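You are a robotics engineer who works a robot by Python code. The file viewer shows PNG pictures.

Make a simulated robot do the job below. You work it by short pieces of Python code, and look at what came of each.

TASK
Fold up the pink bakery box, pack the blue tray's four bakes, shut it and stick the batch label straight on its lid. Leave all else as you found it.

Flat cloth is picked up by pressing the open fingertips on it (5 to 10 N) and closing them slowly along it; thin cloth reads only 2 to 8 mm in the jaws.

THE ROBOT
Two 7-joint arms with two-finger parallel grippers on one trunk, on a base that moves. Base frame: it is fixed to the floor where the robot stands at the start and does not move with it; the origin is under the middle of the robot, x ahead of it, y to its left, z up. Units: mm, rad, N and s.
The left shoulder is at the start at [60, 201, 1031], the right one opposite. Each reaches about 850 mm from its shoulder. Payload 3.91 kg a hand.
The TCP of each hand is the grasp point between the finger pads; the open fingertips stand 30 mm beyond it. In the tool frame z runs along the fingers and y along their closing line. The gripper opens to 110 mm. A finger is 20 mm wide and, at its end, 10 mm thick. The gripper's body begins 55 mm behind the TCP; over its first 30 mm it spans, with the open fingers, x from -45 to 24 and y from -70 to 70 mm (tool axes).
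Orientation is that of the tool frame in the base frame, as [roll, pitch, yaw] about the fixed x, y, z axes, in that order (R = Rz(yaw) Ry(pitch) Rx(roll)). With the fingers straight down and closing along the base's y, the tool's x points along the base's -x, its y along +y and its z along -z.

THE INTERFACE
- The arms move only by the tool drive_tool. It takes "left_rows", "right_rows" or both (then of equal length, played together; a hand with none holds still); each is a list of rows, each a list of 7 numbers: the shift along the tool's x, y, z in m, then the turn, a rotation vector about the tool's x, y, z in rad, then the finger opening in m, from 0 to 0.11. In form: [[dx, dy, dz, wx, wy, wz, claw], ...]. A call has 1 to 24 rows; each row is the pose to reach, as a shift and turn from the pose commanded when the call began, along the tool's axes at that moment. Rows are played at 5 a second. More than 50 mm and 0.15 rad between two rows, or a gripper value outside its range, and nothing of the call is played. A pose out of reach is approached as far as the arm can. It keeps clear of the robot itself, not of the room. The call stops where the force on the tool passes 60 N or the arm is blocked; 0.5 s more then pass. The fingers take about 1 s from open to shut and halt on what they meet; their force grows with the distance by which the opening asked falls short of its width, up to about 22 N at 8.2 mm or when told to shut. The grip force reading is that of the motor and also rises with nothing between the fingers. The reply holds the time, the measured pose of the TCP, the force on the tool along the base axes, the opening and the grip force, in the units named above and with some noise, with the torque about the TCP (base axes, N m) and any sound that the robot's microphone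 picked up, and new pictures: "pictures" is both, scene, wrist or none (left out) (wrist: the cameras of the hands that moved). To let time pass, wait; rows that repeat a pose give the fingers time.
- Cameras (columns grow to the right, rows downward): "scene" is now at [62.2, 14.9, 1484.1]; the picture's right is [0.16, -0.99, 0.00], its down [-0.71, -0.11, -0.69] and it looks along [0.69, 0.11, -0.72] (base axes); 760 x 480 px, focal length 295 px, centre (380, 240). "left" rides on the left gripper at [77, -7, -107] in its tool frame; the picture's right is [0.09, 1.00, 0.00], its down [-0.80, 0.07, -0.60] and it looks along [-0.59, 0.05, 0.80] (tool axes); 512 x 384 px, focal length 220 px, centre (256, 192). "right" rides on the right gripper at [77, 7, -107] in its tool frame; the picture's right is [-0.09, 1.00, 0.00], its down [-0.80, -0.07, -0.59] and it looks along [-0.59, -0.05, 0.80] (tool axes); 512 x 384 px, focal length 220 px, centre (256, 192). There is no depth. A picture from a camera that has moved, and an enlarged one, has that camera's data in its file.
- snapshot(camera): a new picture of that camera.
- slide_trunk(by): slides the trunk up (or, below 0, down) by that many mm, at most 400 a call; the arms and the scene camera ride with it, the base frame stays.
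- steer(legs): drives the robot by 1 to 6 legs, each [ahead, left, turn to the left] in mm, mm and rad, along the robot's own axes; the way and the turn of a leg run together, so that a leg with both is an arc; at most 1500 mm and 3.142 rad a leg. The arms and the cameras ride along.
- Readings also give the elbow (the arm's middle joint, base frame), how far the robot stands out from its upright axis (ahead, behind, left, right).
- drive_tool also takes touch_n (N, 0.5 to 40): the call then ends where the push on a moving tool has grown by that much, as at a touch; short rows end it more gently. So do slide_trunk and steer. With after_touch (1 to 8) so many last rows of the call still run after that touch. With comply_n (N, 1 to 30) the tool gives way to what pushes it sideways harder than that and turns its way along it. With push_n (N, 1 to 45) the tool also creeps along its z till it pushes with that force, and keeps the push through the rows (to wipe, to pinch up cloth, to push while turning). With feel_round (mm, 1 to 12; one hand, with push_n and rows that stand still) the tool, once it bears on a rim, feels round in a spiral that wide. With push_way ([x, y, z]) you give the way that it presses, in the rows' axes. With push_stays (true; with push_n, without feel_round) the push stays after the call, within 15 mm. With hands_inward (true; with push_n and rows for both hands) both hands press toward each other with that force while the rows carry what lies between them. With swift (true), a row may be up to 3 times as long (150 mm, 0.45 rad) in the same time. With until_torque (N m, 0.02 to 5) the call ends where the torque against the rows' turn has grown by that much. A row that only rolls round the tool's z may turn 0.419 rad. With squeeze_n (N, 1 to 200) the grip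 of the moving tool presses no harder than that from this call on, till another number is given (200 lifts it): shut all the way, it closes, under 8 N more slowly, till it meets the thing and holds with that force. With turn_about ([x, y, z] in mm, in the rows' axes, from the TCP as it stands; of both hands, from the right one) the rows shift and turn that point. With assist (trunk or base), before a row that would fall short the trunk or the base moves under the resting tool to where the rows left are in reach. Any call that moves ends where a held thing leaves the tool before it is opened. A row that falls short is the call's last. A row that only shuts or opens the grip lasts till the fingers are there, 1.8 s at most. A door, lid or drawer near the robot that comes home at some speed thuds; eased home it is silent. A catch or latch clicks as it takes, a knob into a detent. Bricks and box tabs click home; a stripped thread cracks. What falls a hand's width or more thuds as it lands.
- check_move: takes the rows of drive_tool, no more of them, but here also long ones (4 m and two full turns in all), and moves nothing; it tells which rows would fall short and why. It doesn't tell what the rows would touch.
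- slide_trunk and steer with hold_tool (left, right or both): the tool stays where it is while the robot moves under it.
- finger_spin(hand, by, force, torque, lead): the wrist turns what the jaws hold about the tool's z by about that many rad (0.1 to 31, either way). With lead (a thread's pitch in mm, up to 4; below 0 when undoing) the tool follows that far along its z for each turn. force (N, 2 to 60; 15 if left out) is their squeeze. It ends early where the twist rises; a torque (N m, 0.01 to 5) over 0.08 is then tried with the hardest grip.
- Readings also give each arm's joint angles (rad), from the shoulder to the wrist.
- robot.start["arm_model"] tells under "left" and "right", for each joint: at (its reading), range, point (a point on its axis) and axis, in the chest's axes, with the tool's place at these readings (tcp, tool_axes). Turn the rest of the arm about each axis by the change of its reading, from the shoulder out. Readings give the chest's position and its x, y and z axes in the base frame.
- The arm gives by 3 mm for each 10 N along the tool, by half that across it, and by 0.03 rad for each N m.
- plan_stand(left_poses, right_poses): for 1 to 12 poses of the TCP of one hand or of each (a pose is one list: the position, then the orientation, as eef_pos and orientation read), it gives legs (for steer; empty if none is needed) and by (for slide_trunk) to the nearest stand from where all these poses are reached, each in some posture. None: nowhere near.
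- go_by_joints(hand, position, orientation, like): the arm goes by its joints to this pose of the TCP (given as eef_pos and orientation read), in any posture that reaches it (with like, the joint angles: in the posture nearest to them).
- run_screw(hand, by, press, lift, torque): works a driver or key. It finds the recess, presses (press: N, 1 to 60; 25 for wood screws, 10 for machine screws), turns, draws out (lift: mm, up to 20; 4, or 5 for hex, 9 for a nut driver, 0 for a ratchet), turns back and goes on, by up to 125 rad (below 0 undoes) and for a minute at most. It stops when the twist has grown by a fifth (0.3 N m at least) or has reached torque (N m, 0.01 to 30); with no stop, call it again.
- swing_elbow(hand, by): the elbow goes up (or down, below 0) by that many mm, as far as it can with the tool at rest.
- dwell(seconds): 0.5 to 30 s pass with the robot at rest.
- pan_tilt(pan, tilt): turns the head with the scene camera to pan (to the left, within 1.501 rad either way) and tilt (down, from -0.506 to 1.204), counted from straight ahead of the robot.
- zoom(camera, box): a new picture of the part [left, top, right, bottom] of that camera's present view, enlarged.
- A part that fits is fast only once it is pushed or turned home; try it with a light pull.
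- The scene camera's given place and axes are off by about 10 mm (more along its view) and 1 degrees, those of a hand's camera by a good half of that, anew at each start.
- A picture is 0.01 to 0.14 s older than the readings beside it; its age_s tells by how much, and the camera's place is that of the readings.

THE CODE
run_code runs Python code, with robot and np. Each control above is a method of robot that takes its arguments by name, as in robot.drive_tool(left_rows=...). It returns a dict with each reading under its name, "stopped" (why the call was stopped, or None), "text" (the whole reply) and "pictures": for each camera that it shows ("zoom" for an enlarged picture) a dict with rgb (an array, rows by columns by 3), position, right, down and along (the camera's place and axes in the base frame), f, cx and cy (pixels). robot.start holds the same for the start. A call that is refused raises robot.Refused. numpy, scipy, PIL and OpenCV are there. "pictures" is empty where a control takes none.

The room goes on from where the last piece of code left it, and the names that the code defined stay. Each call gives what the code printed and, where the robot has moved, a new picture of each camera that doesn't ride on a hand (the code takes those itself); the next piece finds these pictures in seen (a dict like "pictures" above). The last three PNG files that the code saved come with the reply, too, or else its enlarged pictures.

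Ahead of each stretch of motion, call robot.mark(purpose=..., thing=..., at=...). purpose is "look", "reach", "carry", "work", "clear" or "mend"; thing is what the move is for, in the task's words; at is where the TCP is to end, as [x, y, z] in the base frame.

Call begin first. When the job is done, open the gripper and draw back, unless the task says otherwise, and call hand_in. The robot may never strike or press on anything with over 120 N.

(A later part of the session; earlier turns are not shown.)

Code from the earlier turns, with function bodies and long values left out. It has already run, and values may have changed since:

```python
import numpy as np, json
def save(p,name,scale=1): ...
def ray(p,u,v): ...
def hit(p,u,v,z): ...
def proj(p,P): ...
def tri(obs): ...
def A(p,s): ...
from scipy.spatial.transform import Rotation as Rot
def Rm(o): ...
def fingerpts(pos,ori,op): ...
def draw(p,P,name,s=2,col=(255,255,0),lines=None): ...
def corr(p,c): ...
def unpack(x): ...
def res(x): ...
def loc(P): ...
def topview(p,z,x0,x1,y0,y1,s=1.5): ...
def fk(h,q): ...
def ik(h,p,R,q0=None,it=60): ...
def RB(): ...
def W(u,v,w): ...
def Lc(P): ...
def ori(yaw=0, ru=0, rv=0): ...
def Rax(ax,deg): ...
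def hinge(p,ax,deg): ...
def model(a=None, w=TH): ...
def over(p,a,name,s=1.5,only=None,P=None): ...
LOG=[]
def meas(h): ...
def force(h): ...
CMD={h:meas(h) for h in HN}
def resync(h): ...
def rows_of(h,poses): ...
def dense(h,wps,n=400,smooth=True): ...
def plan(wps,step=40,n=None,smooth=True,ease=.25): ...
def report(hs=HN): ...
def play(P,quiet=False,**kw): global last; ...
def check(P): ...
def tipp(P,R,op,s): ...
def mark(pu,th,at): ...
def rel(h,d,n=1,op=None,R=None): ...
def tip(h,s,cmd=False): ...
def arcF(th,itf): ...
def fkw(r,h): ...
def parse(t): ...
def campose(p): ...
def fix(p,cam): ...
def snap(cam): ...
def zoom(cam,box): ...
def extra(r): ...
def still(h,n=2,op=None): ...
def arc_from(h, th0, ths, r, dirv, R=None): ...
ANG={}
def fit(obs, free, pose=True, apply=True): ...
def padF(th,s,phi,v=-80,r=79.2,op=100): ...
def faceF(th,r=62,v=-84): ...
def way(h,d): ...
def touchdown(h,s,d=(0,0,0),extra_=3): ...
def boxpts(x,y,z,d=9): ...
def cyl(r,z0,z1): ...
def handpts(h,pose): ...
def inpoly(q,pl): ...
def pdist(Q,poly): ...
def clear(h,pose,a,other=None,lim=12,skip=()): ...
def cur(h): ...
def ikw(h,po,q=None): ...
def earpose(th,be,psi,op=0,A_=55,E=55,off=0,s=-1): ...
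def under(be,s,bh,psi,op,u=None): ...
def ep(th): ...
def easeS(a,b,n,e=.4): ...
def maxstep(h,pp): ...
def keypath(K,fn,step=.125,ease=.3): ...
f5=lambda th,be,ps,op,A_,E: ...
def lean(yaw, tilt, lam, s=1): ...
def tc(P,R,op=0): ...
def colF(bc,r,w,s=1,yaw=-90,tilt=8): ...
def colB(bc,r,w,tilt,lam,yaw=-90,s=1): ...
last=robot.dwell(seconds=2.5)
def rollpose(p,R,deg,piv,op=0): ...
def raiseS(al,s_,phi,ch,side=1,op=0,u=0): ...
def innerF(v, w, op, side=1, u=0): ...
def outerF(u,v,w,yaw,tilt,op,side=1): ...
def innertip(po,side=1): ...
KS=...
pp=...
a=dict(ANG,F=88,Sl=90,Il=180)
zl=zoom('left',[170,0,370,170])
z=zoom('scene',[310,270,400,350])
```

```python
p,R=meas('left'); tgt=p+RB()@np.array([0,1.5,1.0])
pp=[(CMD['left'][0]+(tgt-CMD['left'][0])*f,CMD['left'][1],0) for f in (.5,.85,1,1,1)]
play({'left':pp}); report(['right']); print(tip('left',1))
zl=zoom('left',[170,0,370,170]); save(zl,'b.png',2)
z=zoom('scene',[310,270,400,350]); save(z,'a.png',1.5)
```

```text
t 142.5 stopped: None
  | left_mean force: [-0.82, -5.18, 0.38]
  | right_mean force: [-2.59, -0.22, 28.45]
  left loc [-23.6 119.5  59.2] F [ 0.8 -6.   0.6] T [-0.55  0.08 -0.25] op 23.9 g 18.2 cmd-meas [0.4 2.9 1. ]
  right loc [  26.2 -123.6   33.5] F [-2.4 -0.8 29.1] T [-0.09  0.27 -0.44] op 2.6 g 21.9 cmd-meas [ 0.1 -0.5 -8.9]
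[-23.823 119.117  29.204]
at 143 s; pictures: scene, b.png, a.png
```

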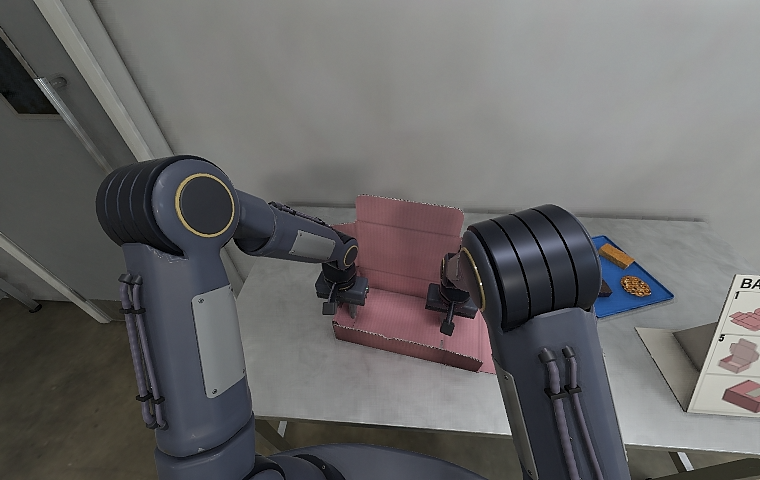

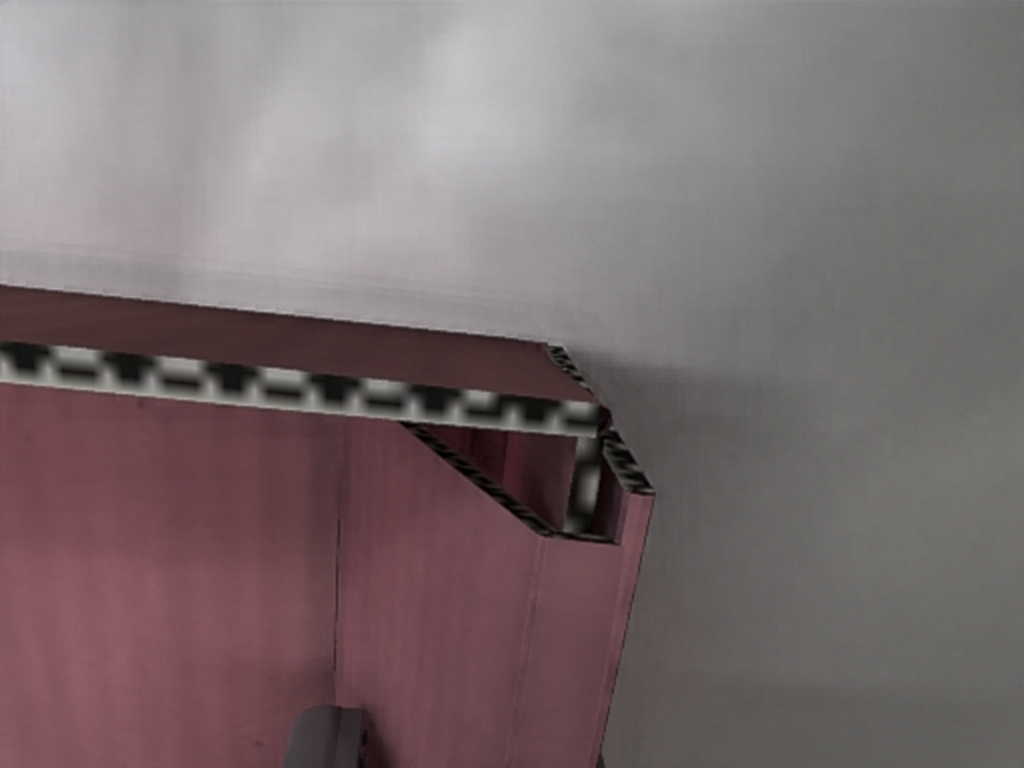

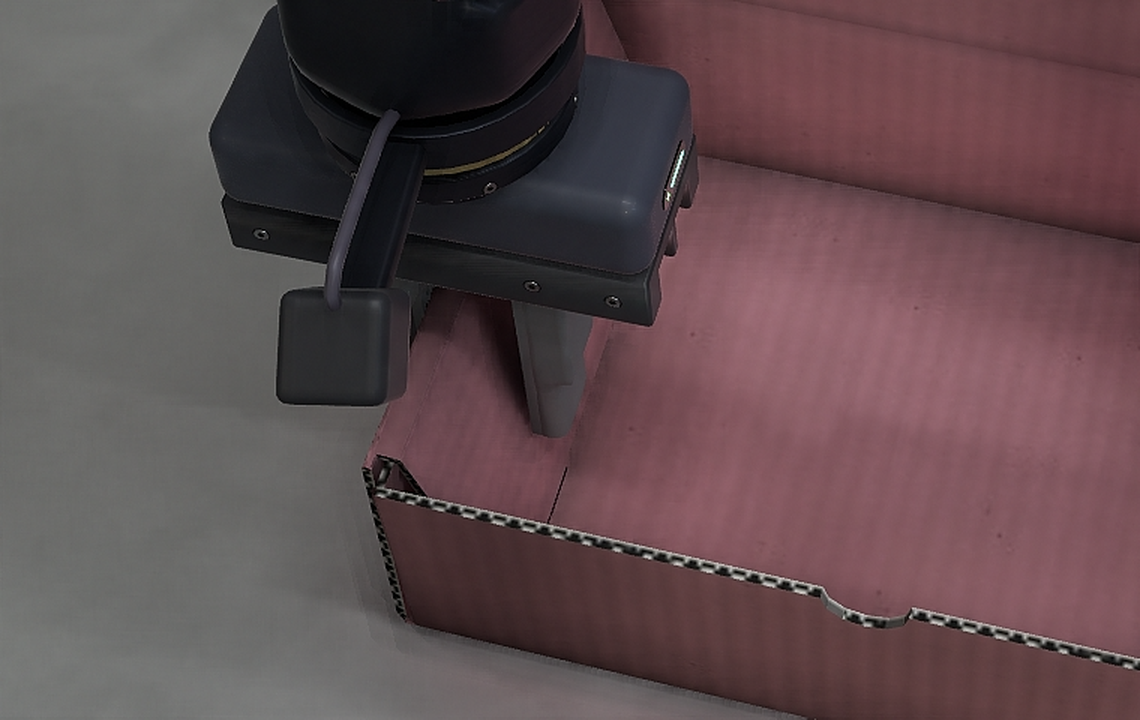

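```python
z=zoom('scene',[326,312,366,342]); save(z,'a.png',1.5)
zl=zoom('left',[225,55,315,125]); save(zl,'b.png',2)
z3=zoom('scene',[345,255,385,320]); save(z3,'c.png',1.5)
```

```text
at 143 s; pictures: a.png, b.png, c.png
```

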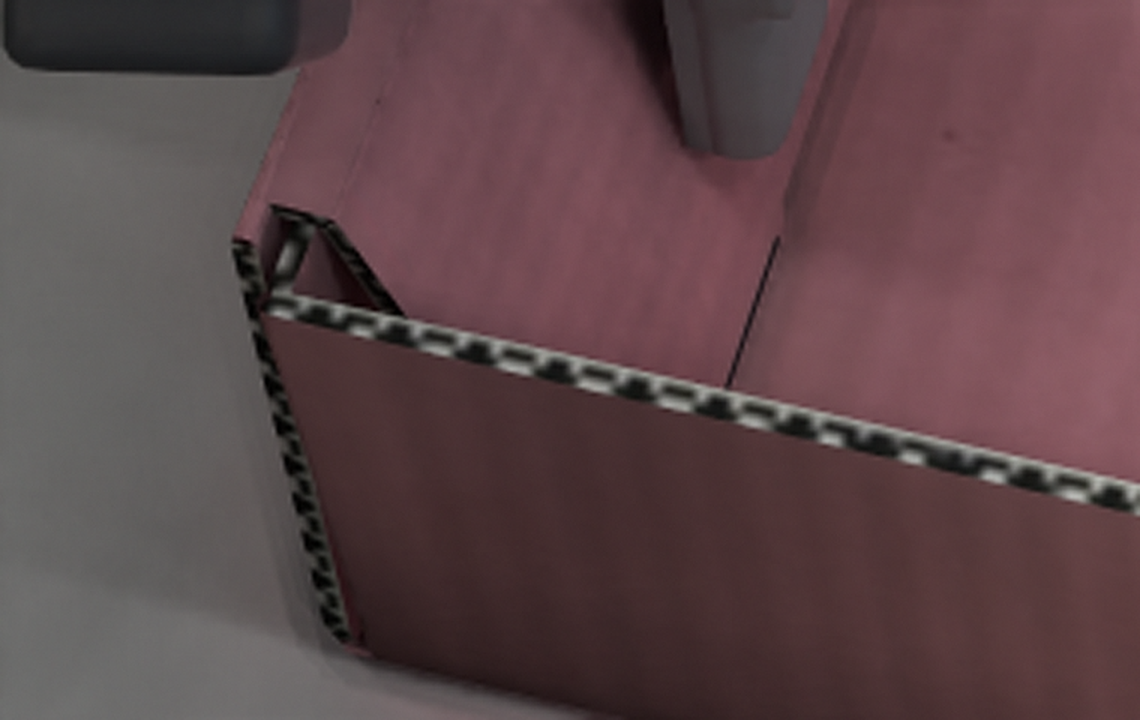

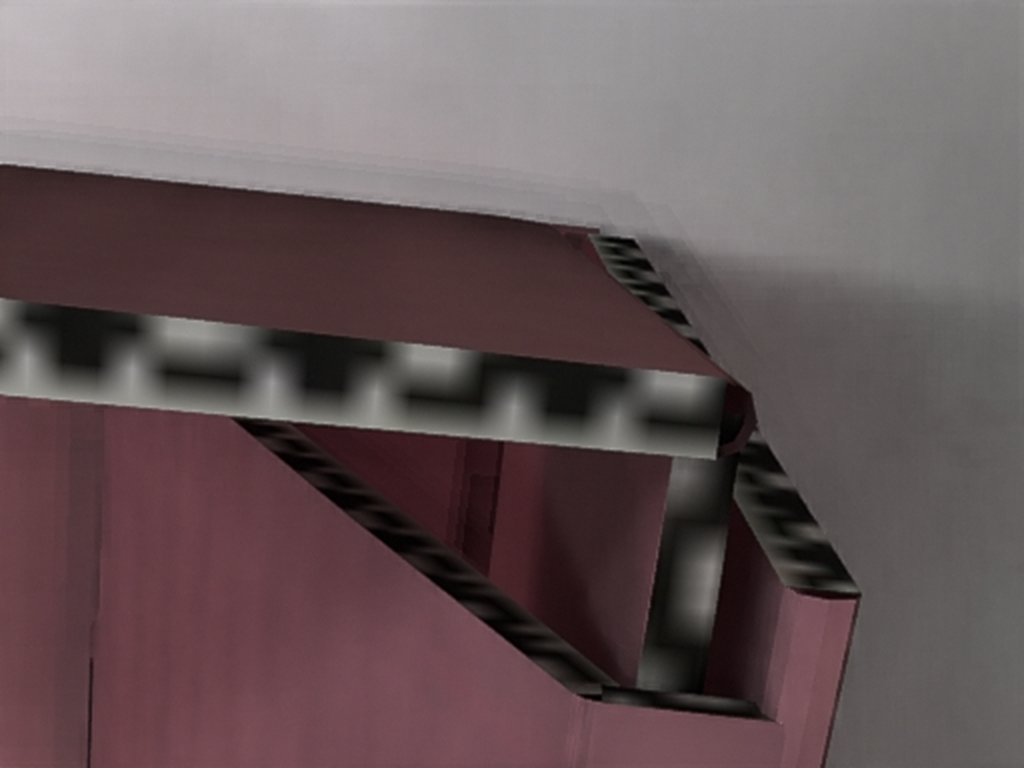

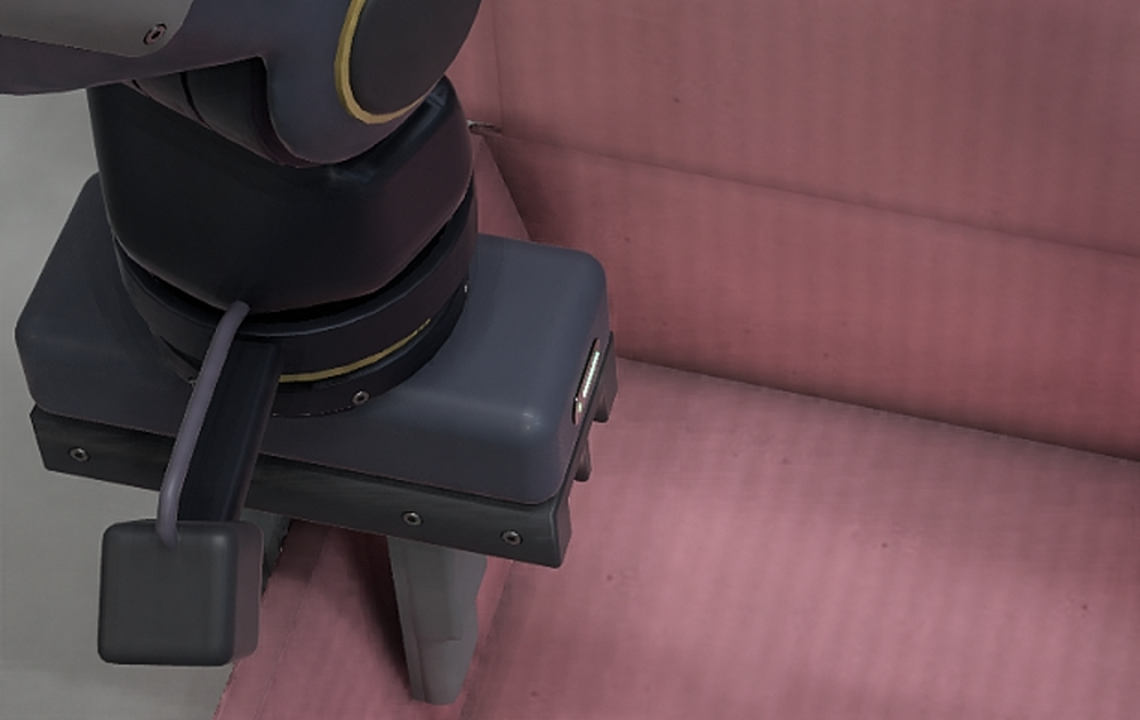

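```python
p,R=meas('left'); l=Lc(p); u0=l[0]; vo=119.3+12
# commanded orientation stays upright
pp=[tc((u0,vo-op/2+.7,w),ori(0),op) for w,op in [(29,29),(22,31),(15,33),(9,34),(7,34)]]
pp+=[tc((u0,vo-op/2+dv,7),ori(0),op2) for op,op2,dv in [(29,24,1),(25,0,1.5),(21,0,1.5),(17,0,1.5)]]
mark('mend','pink bakery box left inner wall (tabs)',pp[-1][0])
play({'left':pp+[pp[-1]]}); report(['right']); print(tip('left',1))
z=zoom('scene',[310,270,400,350]); save(z,'a.png',1.5)
zl=zoom('left',[170,0,370,170]); save(zl,'b.png',2)
```

```text
t 144.6 stopped: None
  left loc [-24.8 124.9  38.5] F [-2.   3.9  3.8] T [ 0.03 -0.05 -0.12] op 8.9 g 22.1 cmd-meas [ 1.3 -0.6 -1.5]
  right loc [  26.6 -123.9   33. ] F [-1.9 -2.3 29.2] T [-0.13  0.31 -0.27] op 2.6 g 22.2 cmd-meas [-0.2 -0.3 -8.4]
[-24.966 124.901   8.5  ]
at 145 s; pictures: scene, a.png, b.png
```

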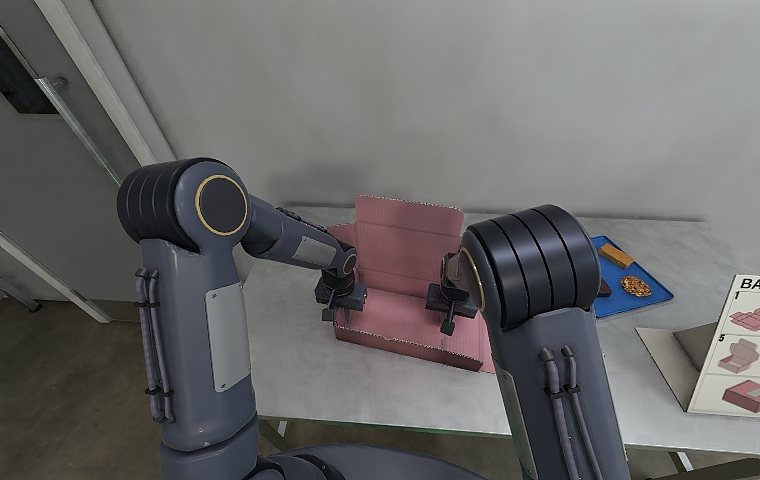

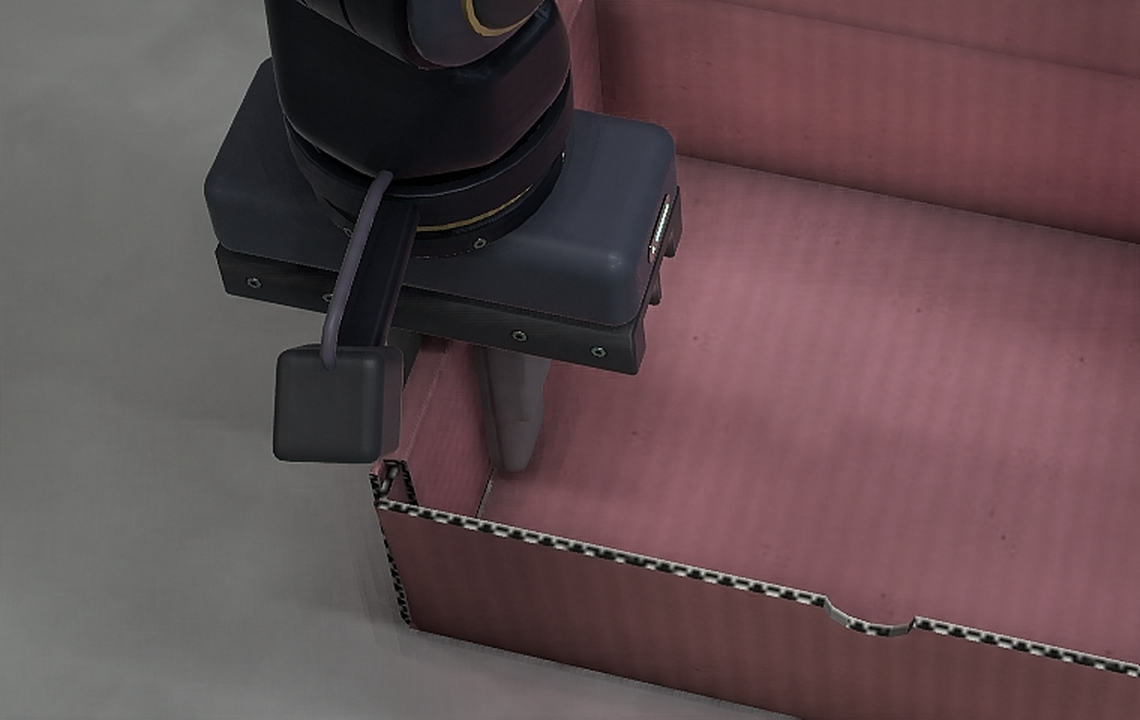

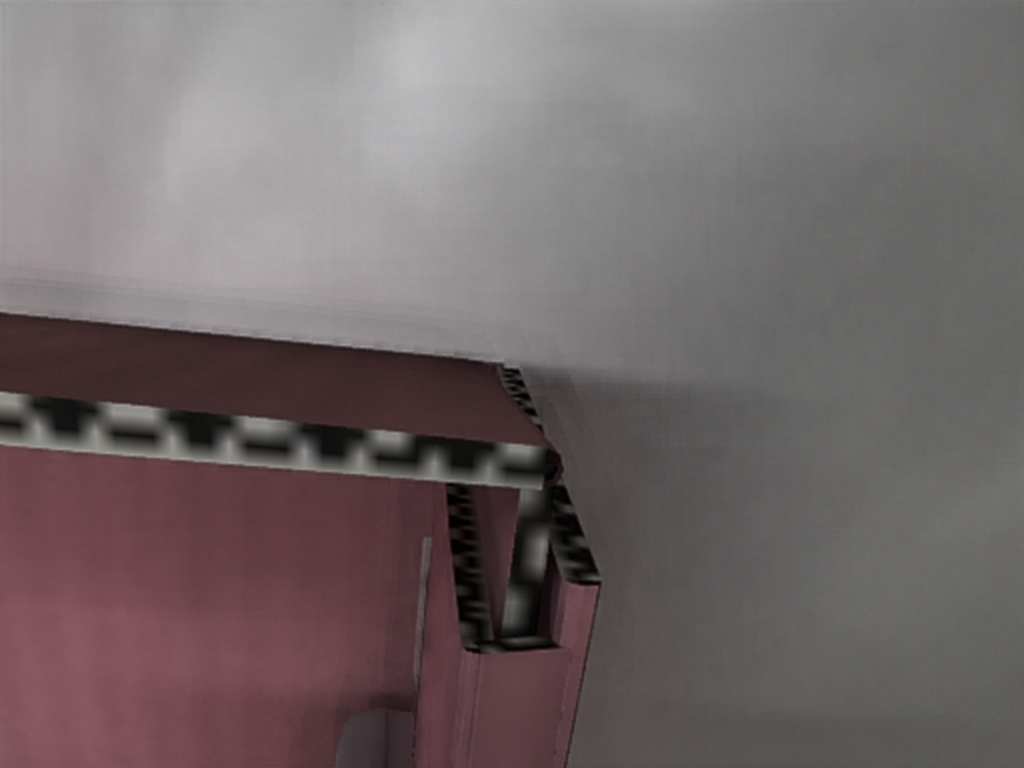

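```python
print([l for l in LOG[-1].split('\n') if not l.startswith(('left_','right_'))])
mark('work','pink bakery box left inner wall (tabs)',W(-24,125,33))
play({'left':still('left',4)},push_n=36); print(tip('left',1)); print(last['text'][-600:])
z=zoom('scene',[326,312,366,342]); save(z,'a.png',1.5)
zl=zoom('left',[215,60,315,140]); save(zl,'b.png',2)
```

```text
['time: 144.6', "left joints allow a turn about the tool's z of: [3.84, -3.665]", 'trunk travel left (down, up): [-475.0, 115.0]', 'robot x, y, heading: [204.7, 277.6, -0.104]', 'stands out: [514.0, 287.0, 312.0, 298.0]', 'chest position: [205.7, 280.0, 1030.7]', 'chest axes: [[0.9945, -0.1048, -0.0001], [0.1048, 0.9945, -0.0008], [0.0002, 0.0008, 1.0]]', 'head pan, tilt: [0.159, 0.801]']
t 145.7 stopped: None
  | left_mean force: [-2.45, 4.91, 21.26]
  | right_mean force: [0.02, -1.64, 29.37]
  | heard: click, click
  left loc [-23.6 125.5  33.1] F [-3.4  5.1 28.9] T [ 0.06  0.07 -0.17] op 9.3 g 22.1 cmd-meas [ 0.5 -0.8 -8.7]
[-23.659 125.509   3.1  ]
.64, 29.37]
right_still pressing with: 30
right_torque: [-0.1, 0.36, -0.26]
right_opening: 2.6
right_grasp_force: 22.6
right_joint angles: [-0.801, 0.969, -0.705, 1.785, 0.361, 0.541, 0.094]
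right_elbow: [447.4, 174.9, 1282.1]
left joints allow a turn about the tool's z of: [3.84, -3.665]
trunk travel left (down, up): [-475.0, 115.0]
robot x, y, heading: [204.7, 277.6, -0.104]
stands out: [514.0, 287.0, 310.0, 298.0]
chest position: [204.3, 279.9, 1032.1]
chest axes: [[0.9945, -0.1048, 0.001], [0.1048, 0.9945, -0.0006], [-0.0009, 0.0007, 1.0]]
head pan, tilt: [0.159, 0.801]
heard: click, click
at 146 s; pictures: scene, a.png, b.png
```

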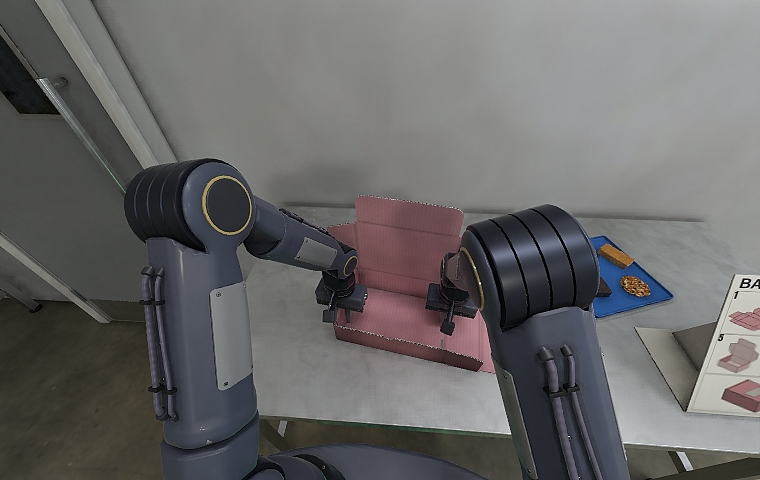

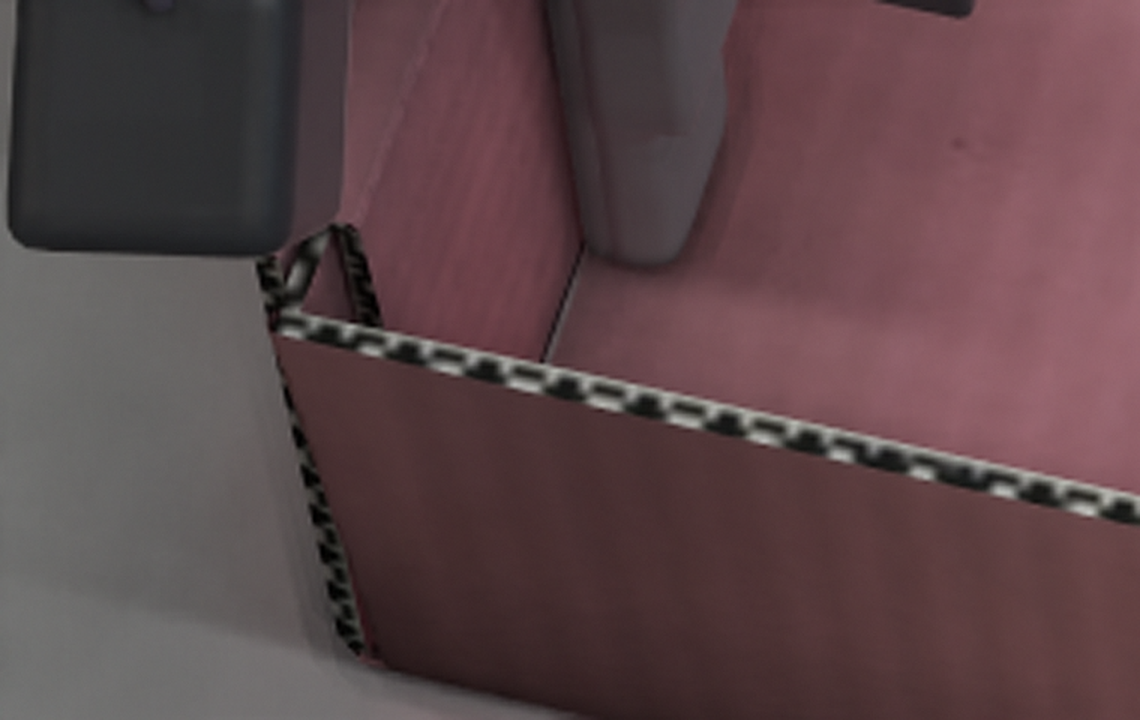

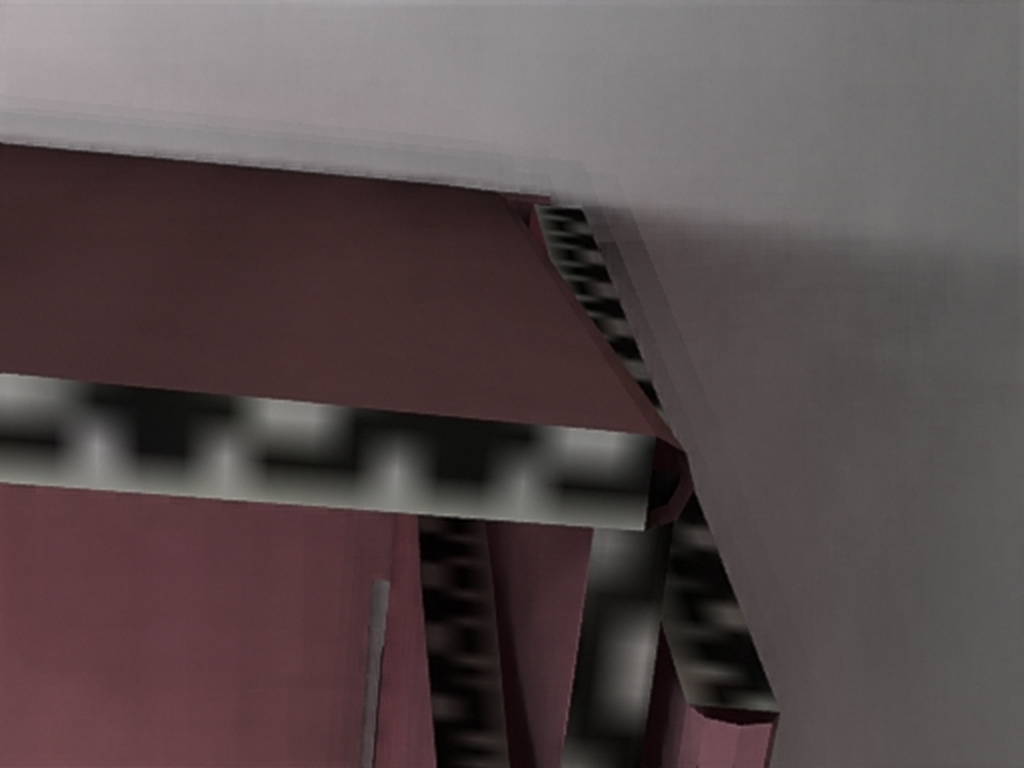

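```python
play({'left':still('left',1)},push_n=28,push_stays=True,quiet=True)
ANG.update(F=86,B=91,L=0,Sl=90,Il=180,EFl=90,EBl=90,EBr=90,EFr=0)
z=zoom('scene',[300,180,530,400]); over(z,ANG,'a.png',1.5)
zr=snap('right'); over(zr,ANG,'b.png',2,only=['EBr','B','base','Sr','Ir','slotr-1','slotr1'])
```

```text
at 146 s; pictures: scene, a.png, b.png
```

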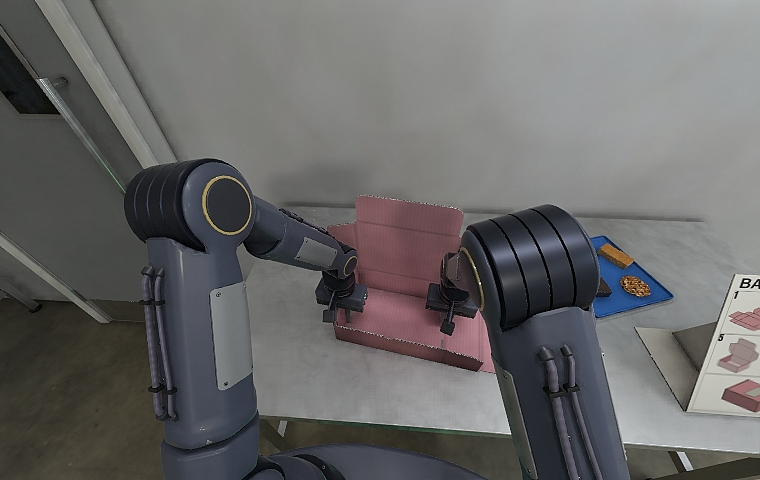

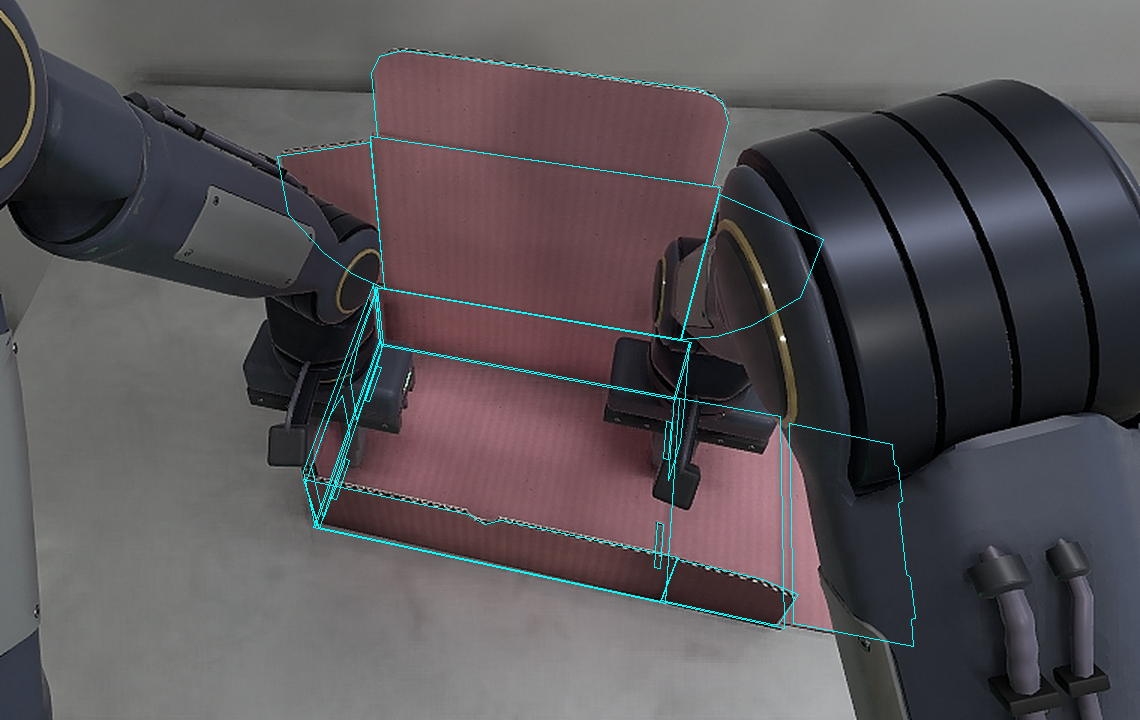

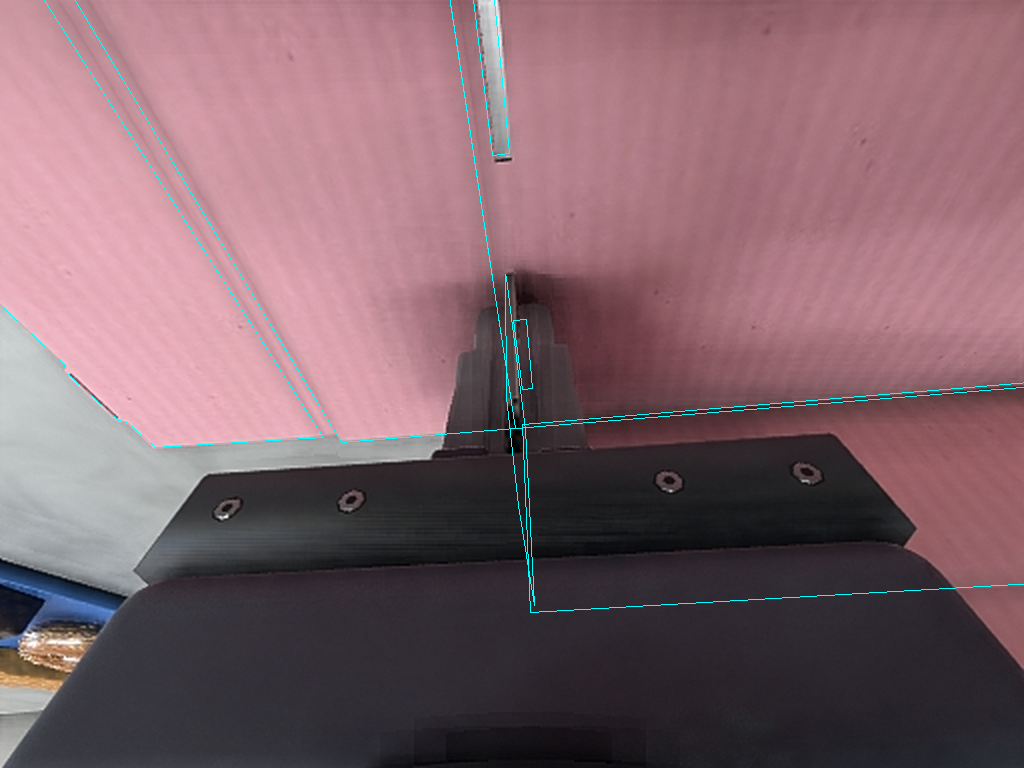

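```python
resync('right')
def padR(u,v,w,tl,op): return tipp(W(u,v,w),ori(0,0,-tl),op,-1)
print(tip('right',-1),Lc(CMD['right'][0]))
wp=[padR(30,-131,8,8,14),padR(27,-130,24,12,24),padR(26,-116,34,16,26),padR(31,-98,36,18,26),padR(38,-83,36,18,26),padR(46,-72,36,18,26)]
P=plan({'right':wp},step=20)
print(clear('right',P['right'][-1],dict(ANG,EBr=152),(*meas('left'),9),lim=10))
mark('work','pink bakery box back right ear',P['right'][-1][0])
play(P); last=robot.dwell(seconds=2); report()
resync('right')
def colFr(bc,r,w,tl=0): 
    b=np.radians(bc); return tc((-86.5-0.07*w+r*np.sin(b),-(126+r*np.cos(b)),w),ori(0,0,tl))
wp=[padR(37,-85,37,18,26),padR(27,-108,45,15,26),padR(20,-133,68,10,26),padR(8,-146,96,4,22),tc((-55,-170,104),ori(0),0),tc((-108,-188,96),ori(0,0,6),0),colFr(-24,70,55,6),colFr(-18,67,34,6)]+[colFr(b,65,30,t) for b,t in ((5,4),(30,0),(55,0),(80,0),(100,0),(120,0),(138,0))]
P=plan({'right':wp},step=33)
for po in P['right']: print(clear('right',po,dict(ANG,EBr=86),(*meas('left'),9),lim=6,skip=[('f','EBr')]),end=' ')
check(P)
zr=snap('right'); over(zr,dict(ANG,EBr=152),'b.png',2,only=['EBr','B','base','Sr','Ir','slotr-1','slotr1'])
```

```text
[  30.682 -123.781    3.181] [  27.175 -123.802   23.692]
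[('f+', 'EBr', 9), ('f-', 'EBr', 0)]
t 148.5 stopped: None
  right loc [ 33.4 -58.3  62.4] F [-0.4 -0.3 -0.1] T [-0.01 -0.   -0.04] op 26.1 g 0.4 cmd-meas [ 3.3 -0.7  2.1]
  left loc [-24.4 125.3  32.1] F [-2.1  5.1 30. ] T [-0.12  1.13 -0.26] op 9.4 g 22.0 cmd-meas [ 1.2 -0.5 -7.4]
  right loc [ 33.6 -58.4  62.2] F [-0.8  0.5  0.5] T [-0.    0.01 -0.01] op 26.1 g 0.1 cmd-meas [ 3.2 -0.6  2.3]
[] [] [] [] [] [] [] [] [] [] [] [('f+', 'EFr', -1), ('f-', 'EFr', -1)] [] [] [] [] [] [] [] 19 rows; every row is in reach
at 150 s; pictures: scene, b.png
```

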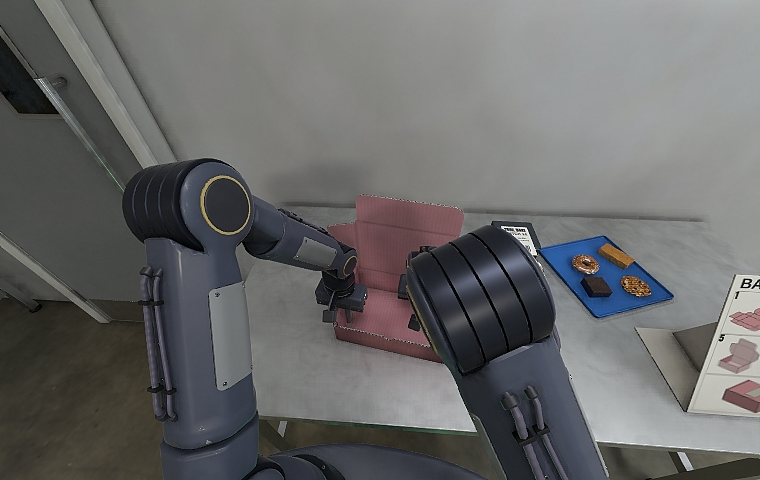

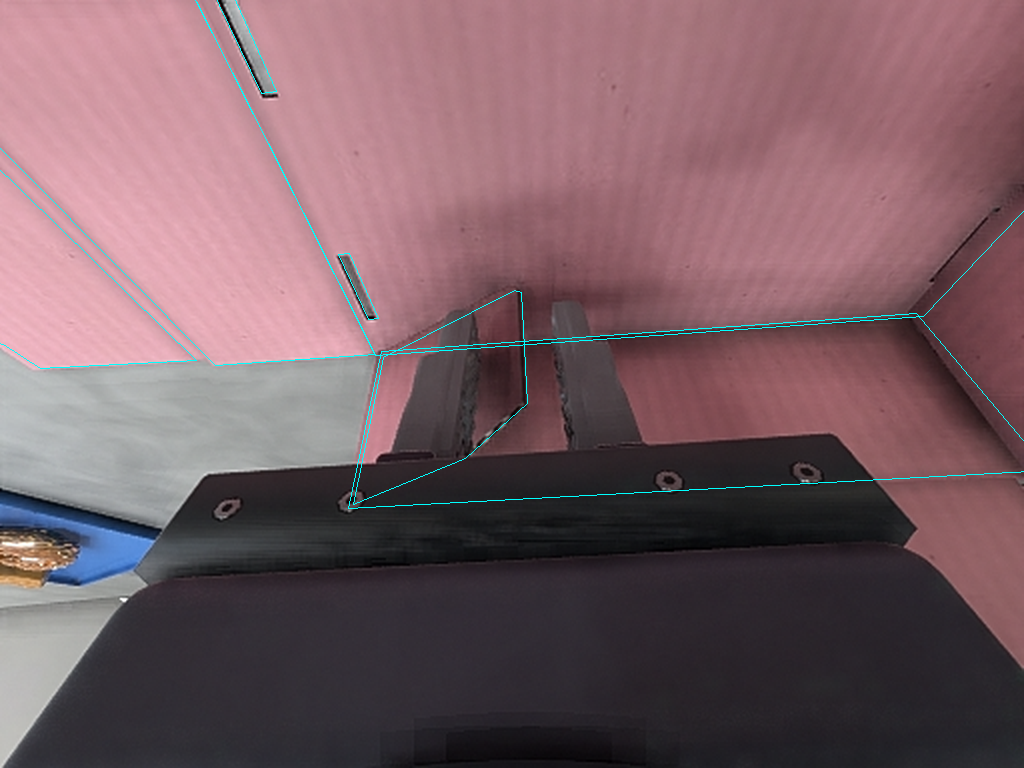

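```python
mark('work','pink bakery box front right ear',P['right'][-1][0])
play(P); last=robot.dwell(seconds=2); report()
zr=snap('right'); over(zr,dict(ANG,EBr=86,EFr=152),'b.png',2,only=['EBr','EFr','F','base','Sr','Ir','slotr-1','slotr1'])
resync('right'); R35r=ori(0,35,0)
wp=[colFr(115,66,30),colFr(92,66,30),tc((-18,-165,34),ori(0,6,0)),tc((-6,-250,38),ori(0,22,0)),tc((0,-318,32),ori(0,33,0)),tc((0,-320,10),R35r)]
P=plan({'right':wp},step=40)
for po in P['right']: print(clear('right',po,dict(ANG,EBr=86,EFr=88),(*meas('left'),9),lim=6,skip=[('f','EFr')]),end=' ')
check(P)
```

```text
t 155.2 stopped: None
  right loc [-45.2 -77.6  59.8] F [ 0.8 -1.2  0. ] T [-0.02  0.01 -0.02] op 0.1 g 16.2 cmd-meas [ 0.1 -0.1  0.2]
  left loc [-22.7 124.1  32.6] F [-3.2  4.2 29.8] T [-0.08  0.32 -0.05] op 9.3 g 22.3 cmd-meas [-0.6  0.6 -7.9]
  right loc [-45.2 -77.8  59.8] F [-0.1 -0.  -1. ] T [-0.02  0.02  0.03] op 0.1 g 17.0 cmd-meas [0.1 0.1 0.2]
[] [] [] [] [] [] [] [] [] [('f-', 'table', 4)] 10 rows; every row is in reach
at 157 s; pictures: scene, b.png
```

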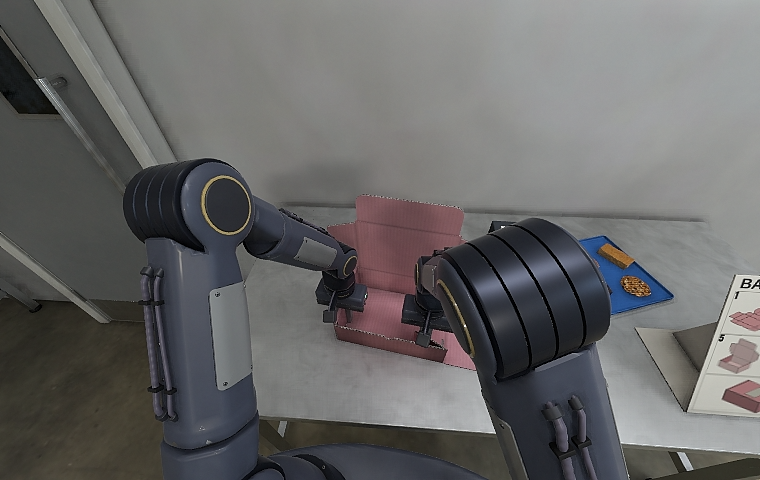

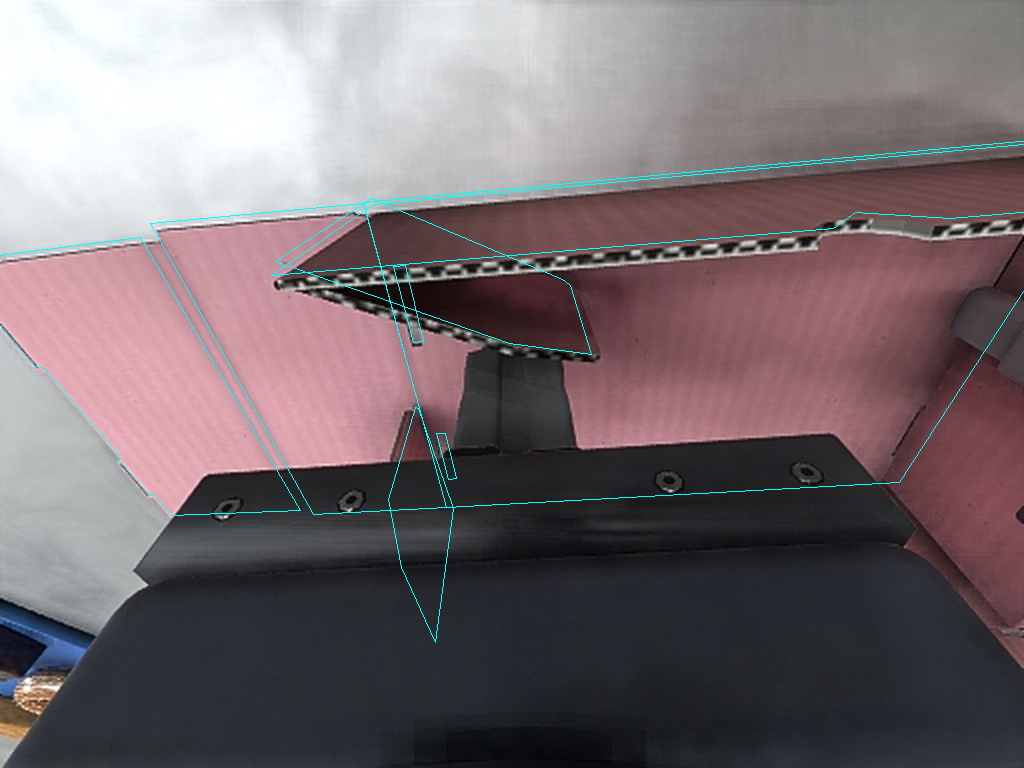

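```python
resync('left'); pL,RLm=meas('left'); pLu=pL+[0,0,.8]; RLc=ori(0)@Rot.from_rotvec([0,0,(Rot.from_matrix(ori(0).T@RLm).as_rotvec())[2]]).as_matrix()
pr=P['right']+[P['right'][-1]]*3
pl=still('left',5)+[(CMD['left'][0]+(pLu-CMD['left'][0])*f,RLc,0) for f in (.4,.8,1)]+[rollpose(pLu,RLc,d,(0,130.3,0)) for d in easeS(0,-5.5,5)]
mark('reach','pink bakery box right side wall',pr[-1][0])
play({'left':pl,'right':pr})
z=zoom('scene',[400,270,560,400]); over(z,dict(ANG,EBr=86,EFr=88),'a.png',1.5,only=['F','Ir','Sr','EFr','EBr'])
zr=snap('right'); over(zr,ANG,'b.png',2,only=['Ir','Sr'])
```

```text
t 160.7 stopped: None
  left loc [-25.8 128.3  32.6] F [-0.5 -0.9  5.5] T [0.08 0.08 0.03] op 9.3 g 21.9 cmd-meas [ 3.1 -0.9  1.2]
  right loc [   0.1 -338.    35. ] F [ 0.2  0.6 -0.2] T [ 0.02  0.01 -0.01] op 0.1 g 16.5 cmd-meas [-0.1  0.8 -0.4]
at 161 s; pictures: scene, a.png, b.png
```

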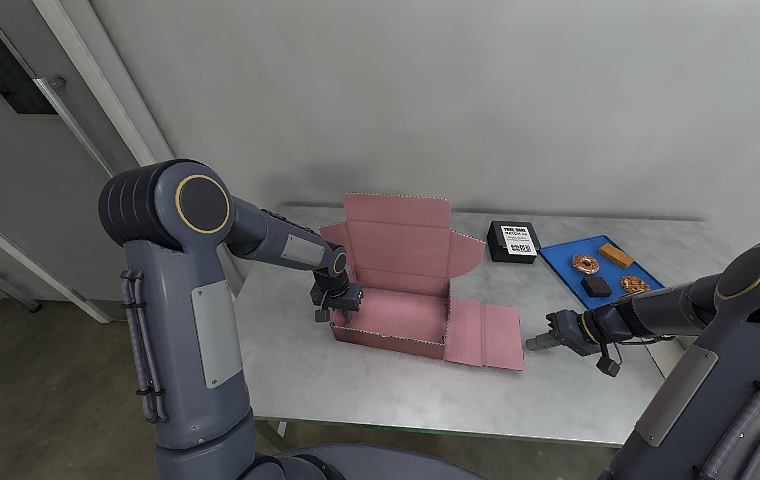

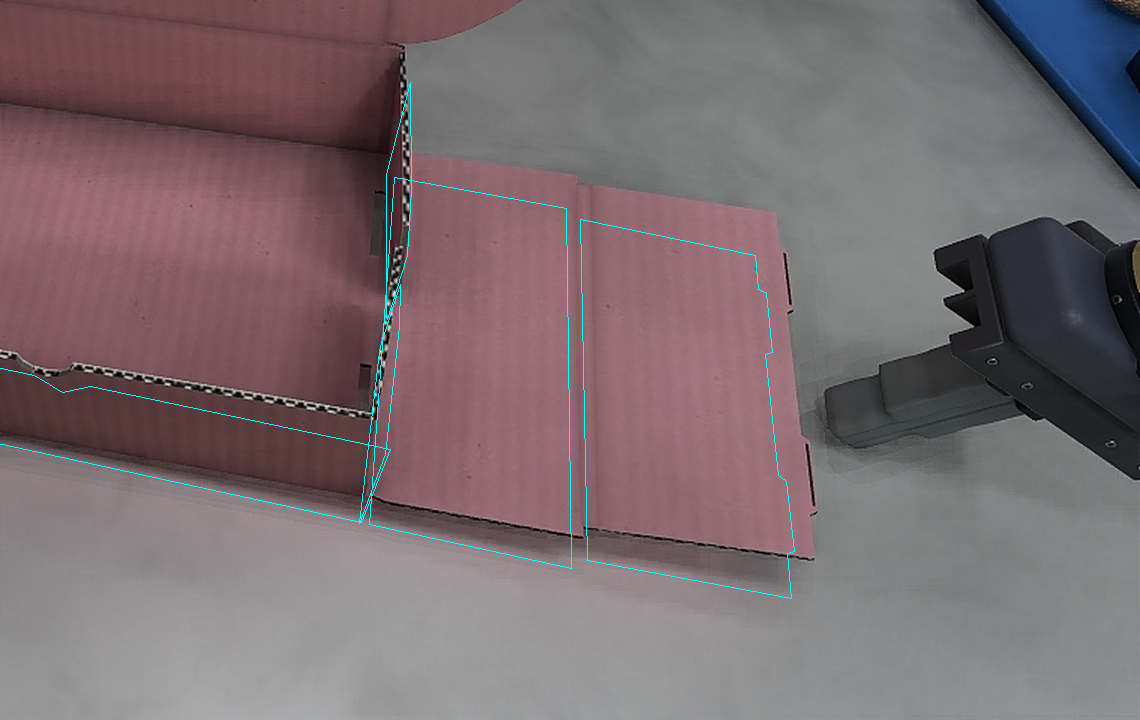

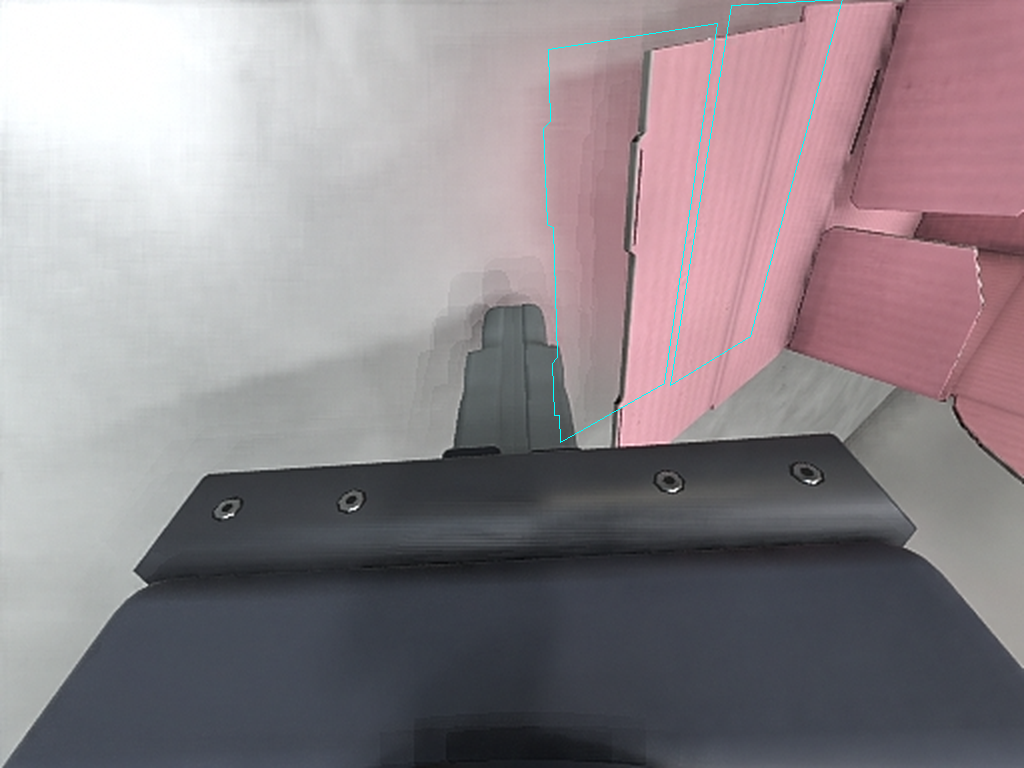

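```python
Z=A(z,1.5); Y=A(zr,2)
Pc,e_=tri([Z(814,558),Y(651,50)]); c=Lc(Pc); print(c.round(1),e_)
zlab1=zoom('scene',[480,215,550,270]); ztray2=zoom('scene',[535,230,680,325])
hu=c[2]-2.5; vc=c[1]+(hu-15)*0.7-8.2+1.5   # column centre at first touch of the inner finger's back
print(hu,vc)
resync('right')
wt=min(18,hu-14); vc=c[1]+1+((hu-wt-5.7)*0.7-8.2)+1.5
pr=plan({'right':[tc((c[0]+79,(vc-320)/2,(wt+10)/2),R35r),tc((c[0]+79,vc,wt),R35r)]},n=3)['right']
pr+=[tc((c[0]+79,vc+k,wt+k),R35r) for k in (.5,1,1.5,2)]
pl=still('left',3)+[rollpose(pLu,RLc,d,(0,130.3,0)) for d in easeS(-5.5,0,4)]
mark('reach','pink bakery box right side wall',pr[-1][0])
play({'left':pl,'right':pr})
play({'left':still('left',2)},push_n=28,push_stays=True)
z=zoom('scene',[330,260,560,400]); over(z,dict(ANG,Sr=4,Ir=12),'a.png',1.5,only=['F','Ir','Sr','slotr1','slotr-1'])
zr=snap('right'); over(zr,dict(ANG,Sr=4,Ir=12),'b.png',2,only=['Ir','Sr'])
```

```text
[ -77.  -292.2   37.7] [0.5, 0.5]
35.186967761511816 -284.8143335517602
t 162.5 stopped: None
  left loc [-26.2 125.3  32.9] F [0.2 3.  3.2] T [-0.2  -0.45  0.01] op 9.3 g 22.2 cmd-meas [ 3.5 -1.1  0.5]
  right loc [   1.  -305.4   42.6] F [ 1.2 -2.2  0.7] T [-0.04  0.01  0.04] op 0.1 g 16.6 cmd-meas [1.  0.3 2. ]
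t 163.1 stopped: None
  | left_mean force: [-3.11, 4.07, 18.1]
  | right_mean force: [0.44, -1.67, -0.58]
  left loc [-26.5 125.2  32.9] F [-5.4  4.7 27.3] T [-0.19 -0.27 -0.01] op 9.3 g 22.0 cmd-meas [ 0.8 -0.7 -8.2]
at 163 s; pictures: scene, a.png, b.png
```

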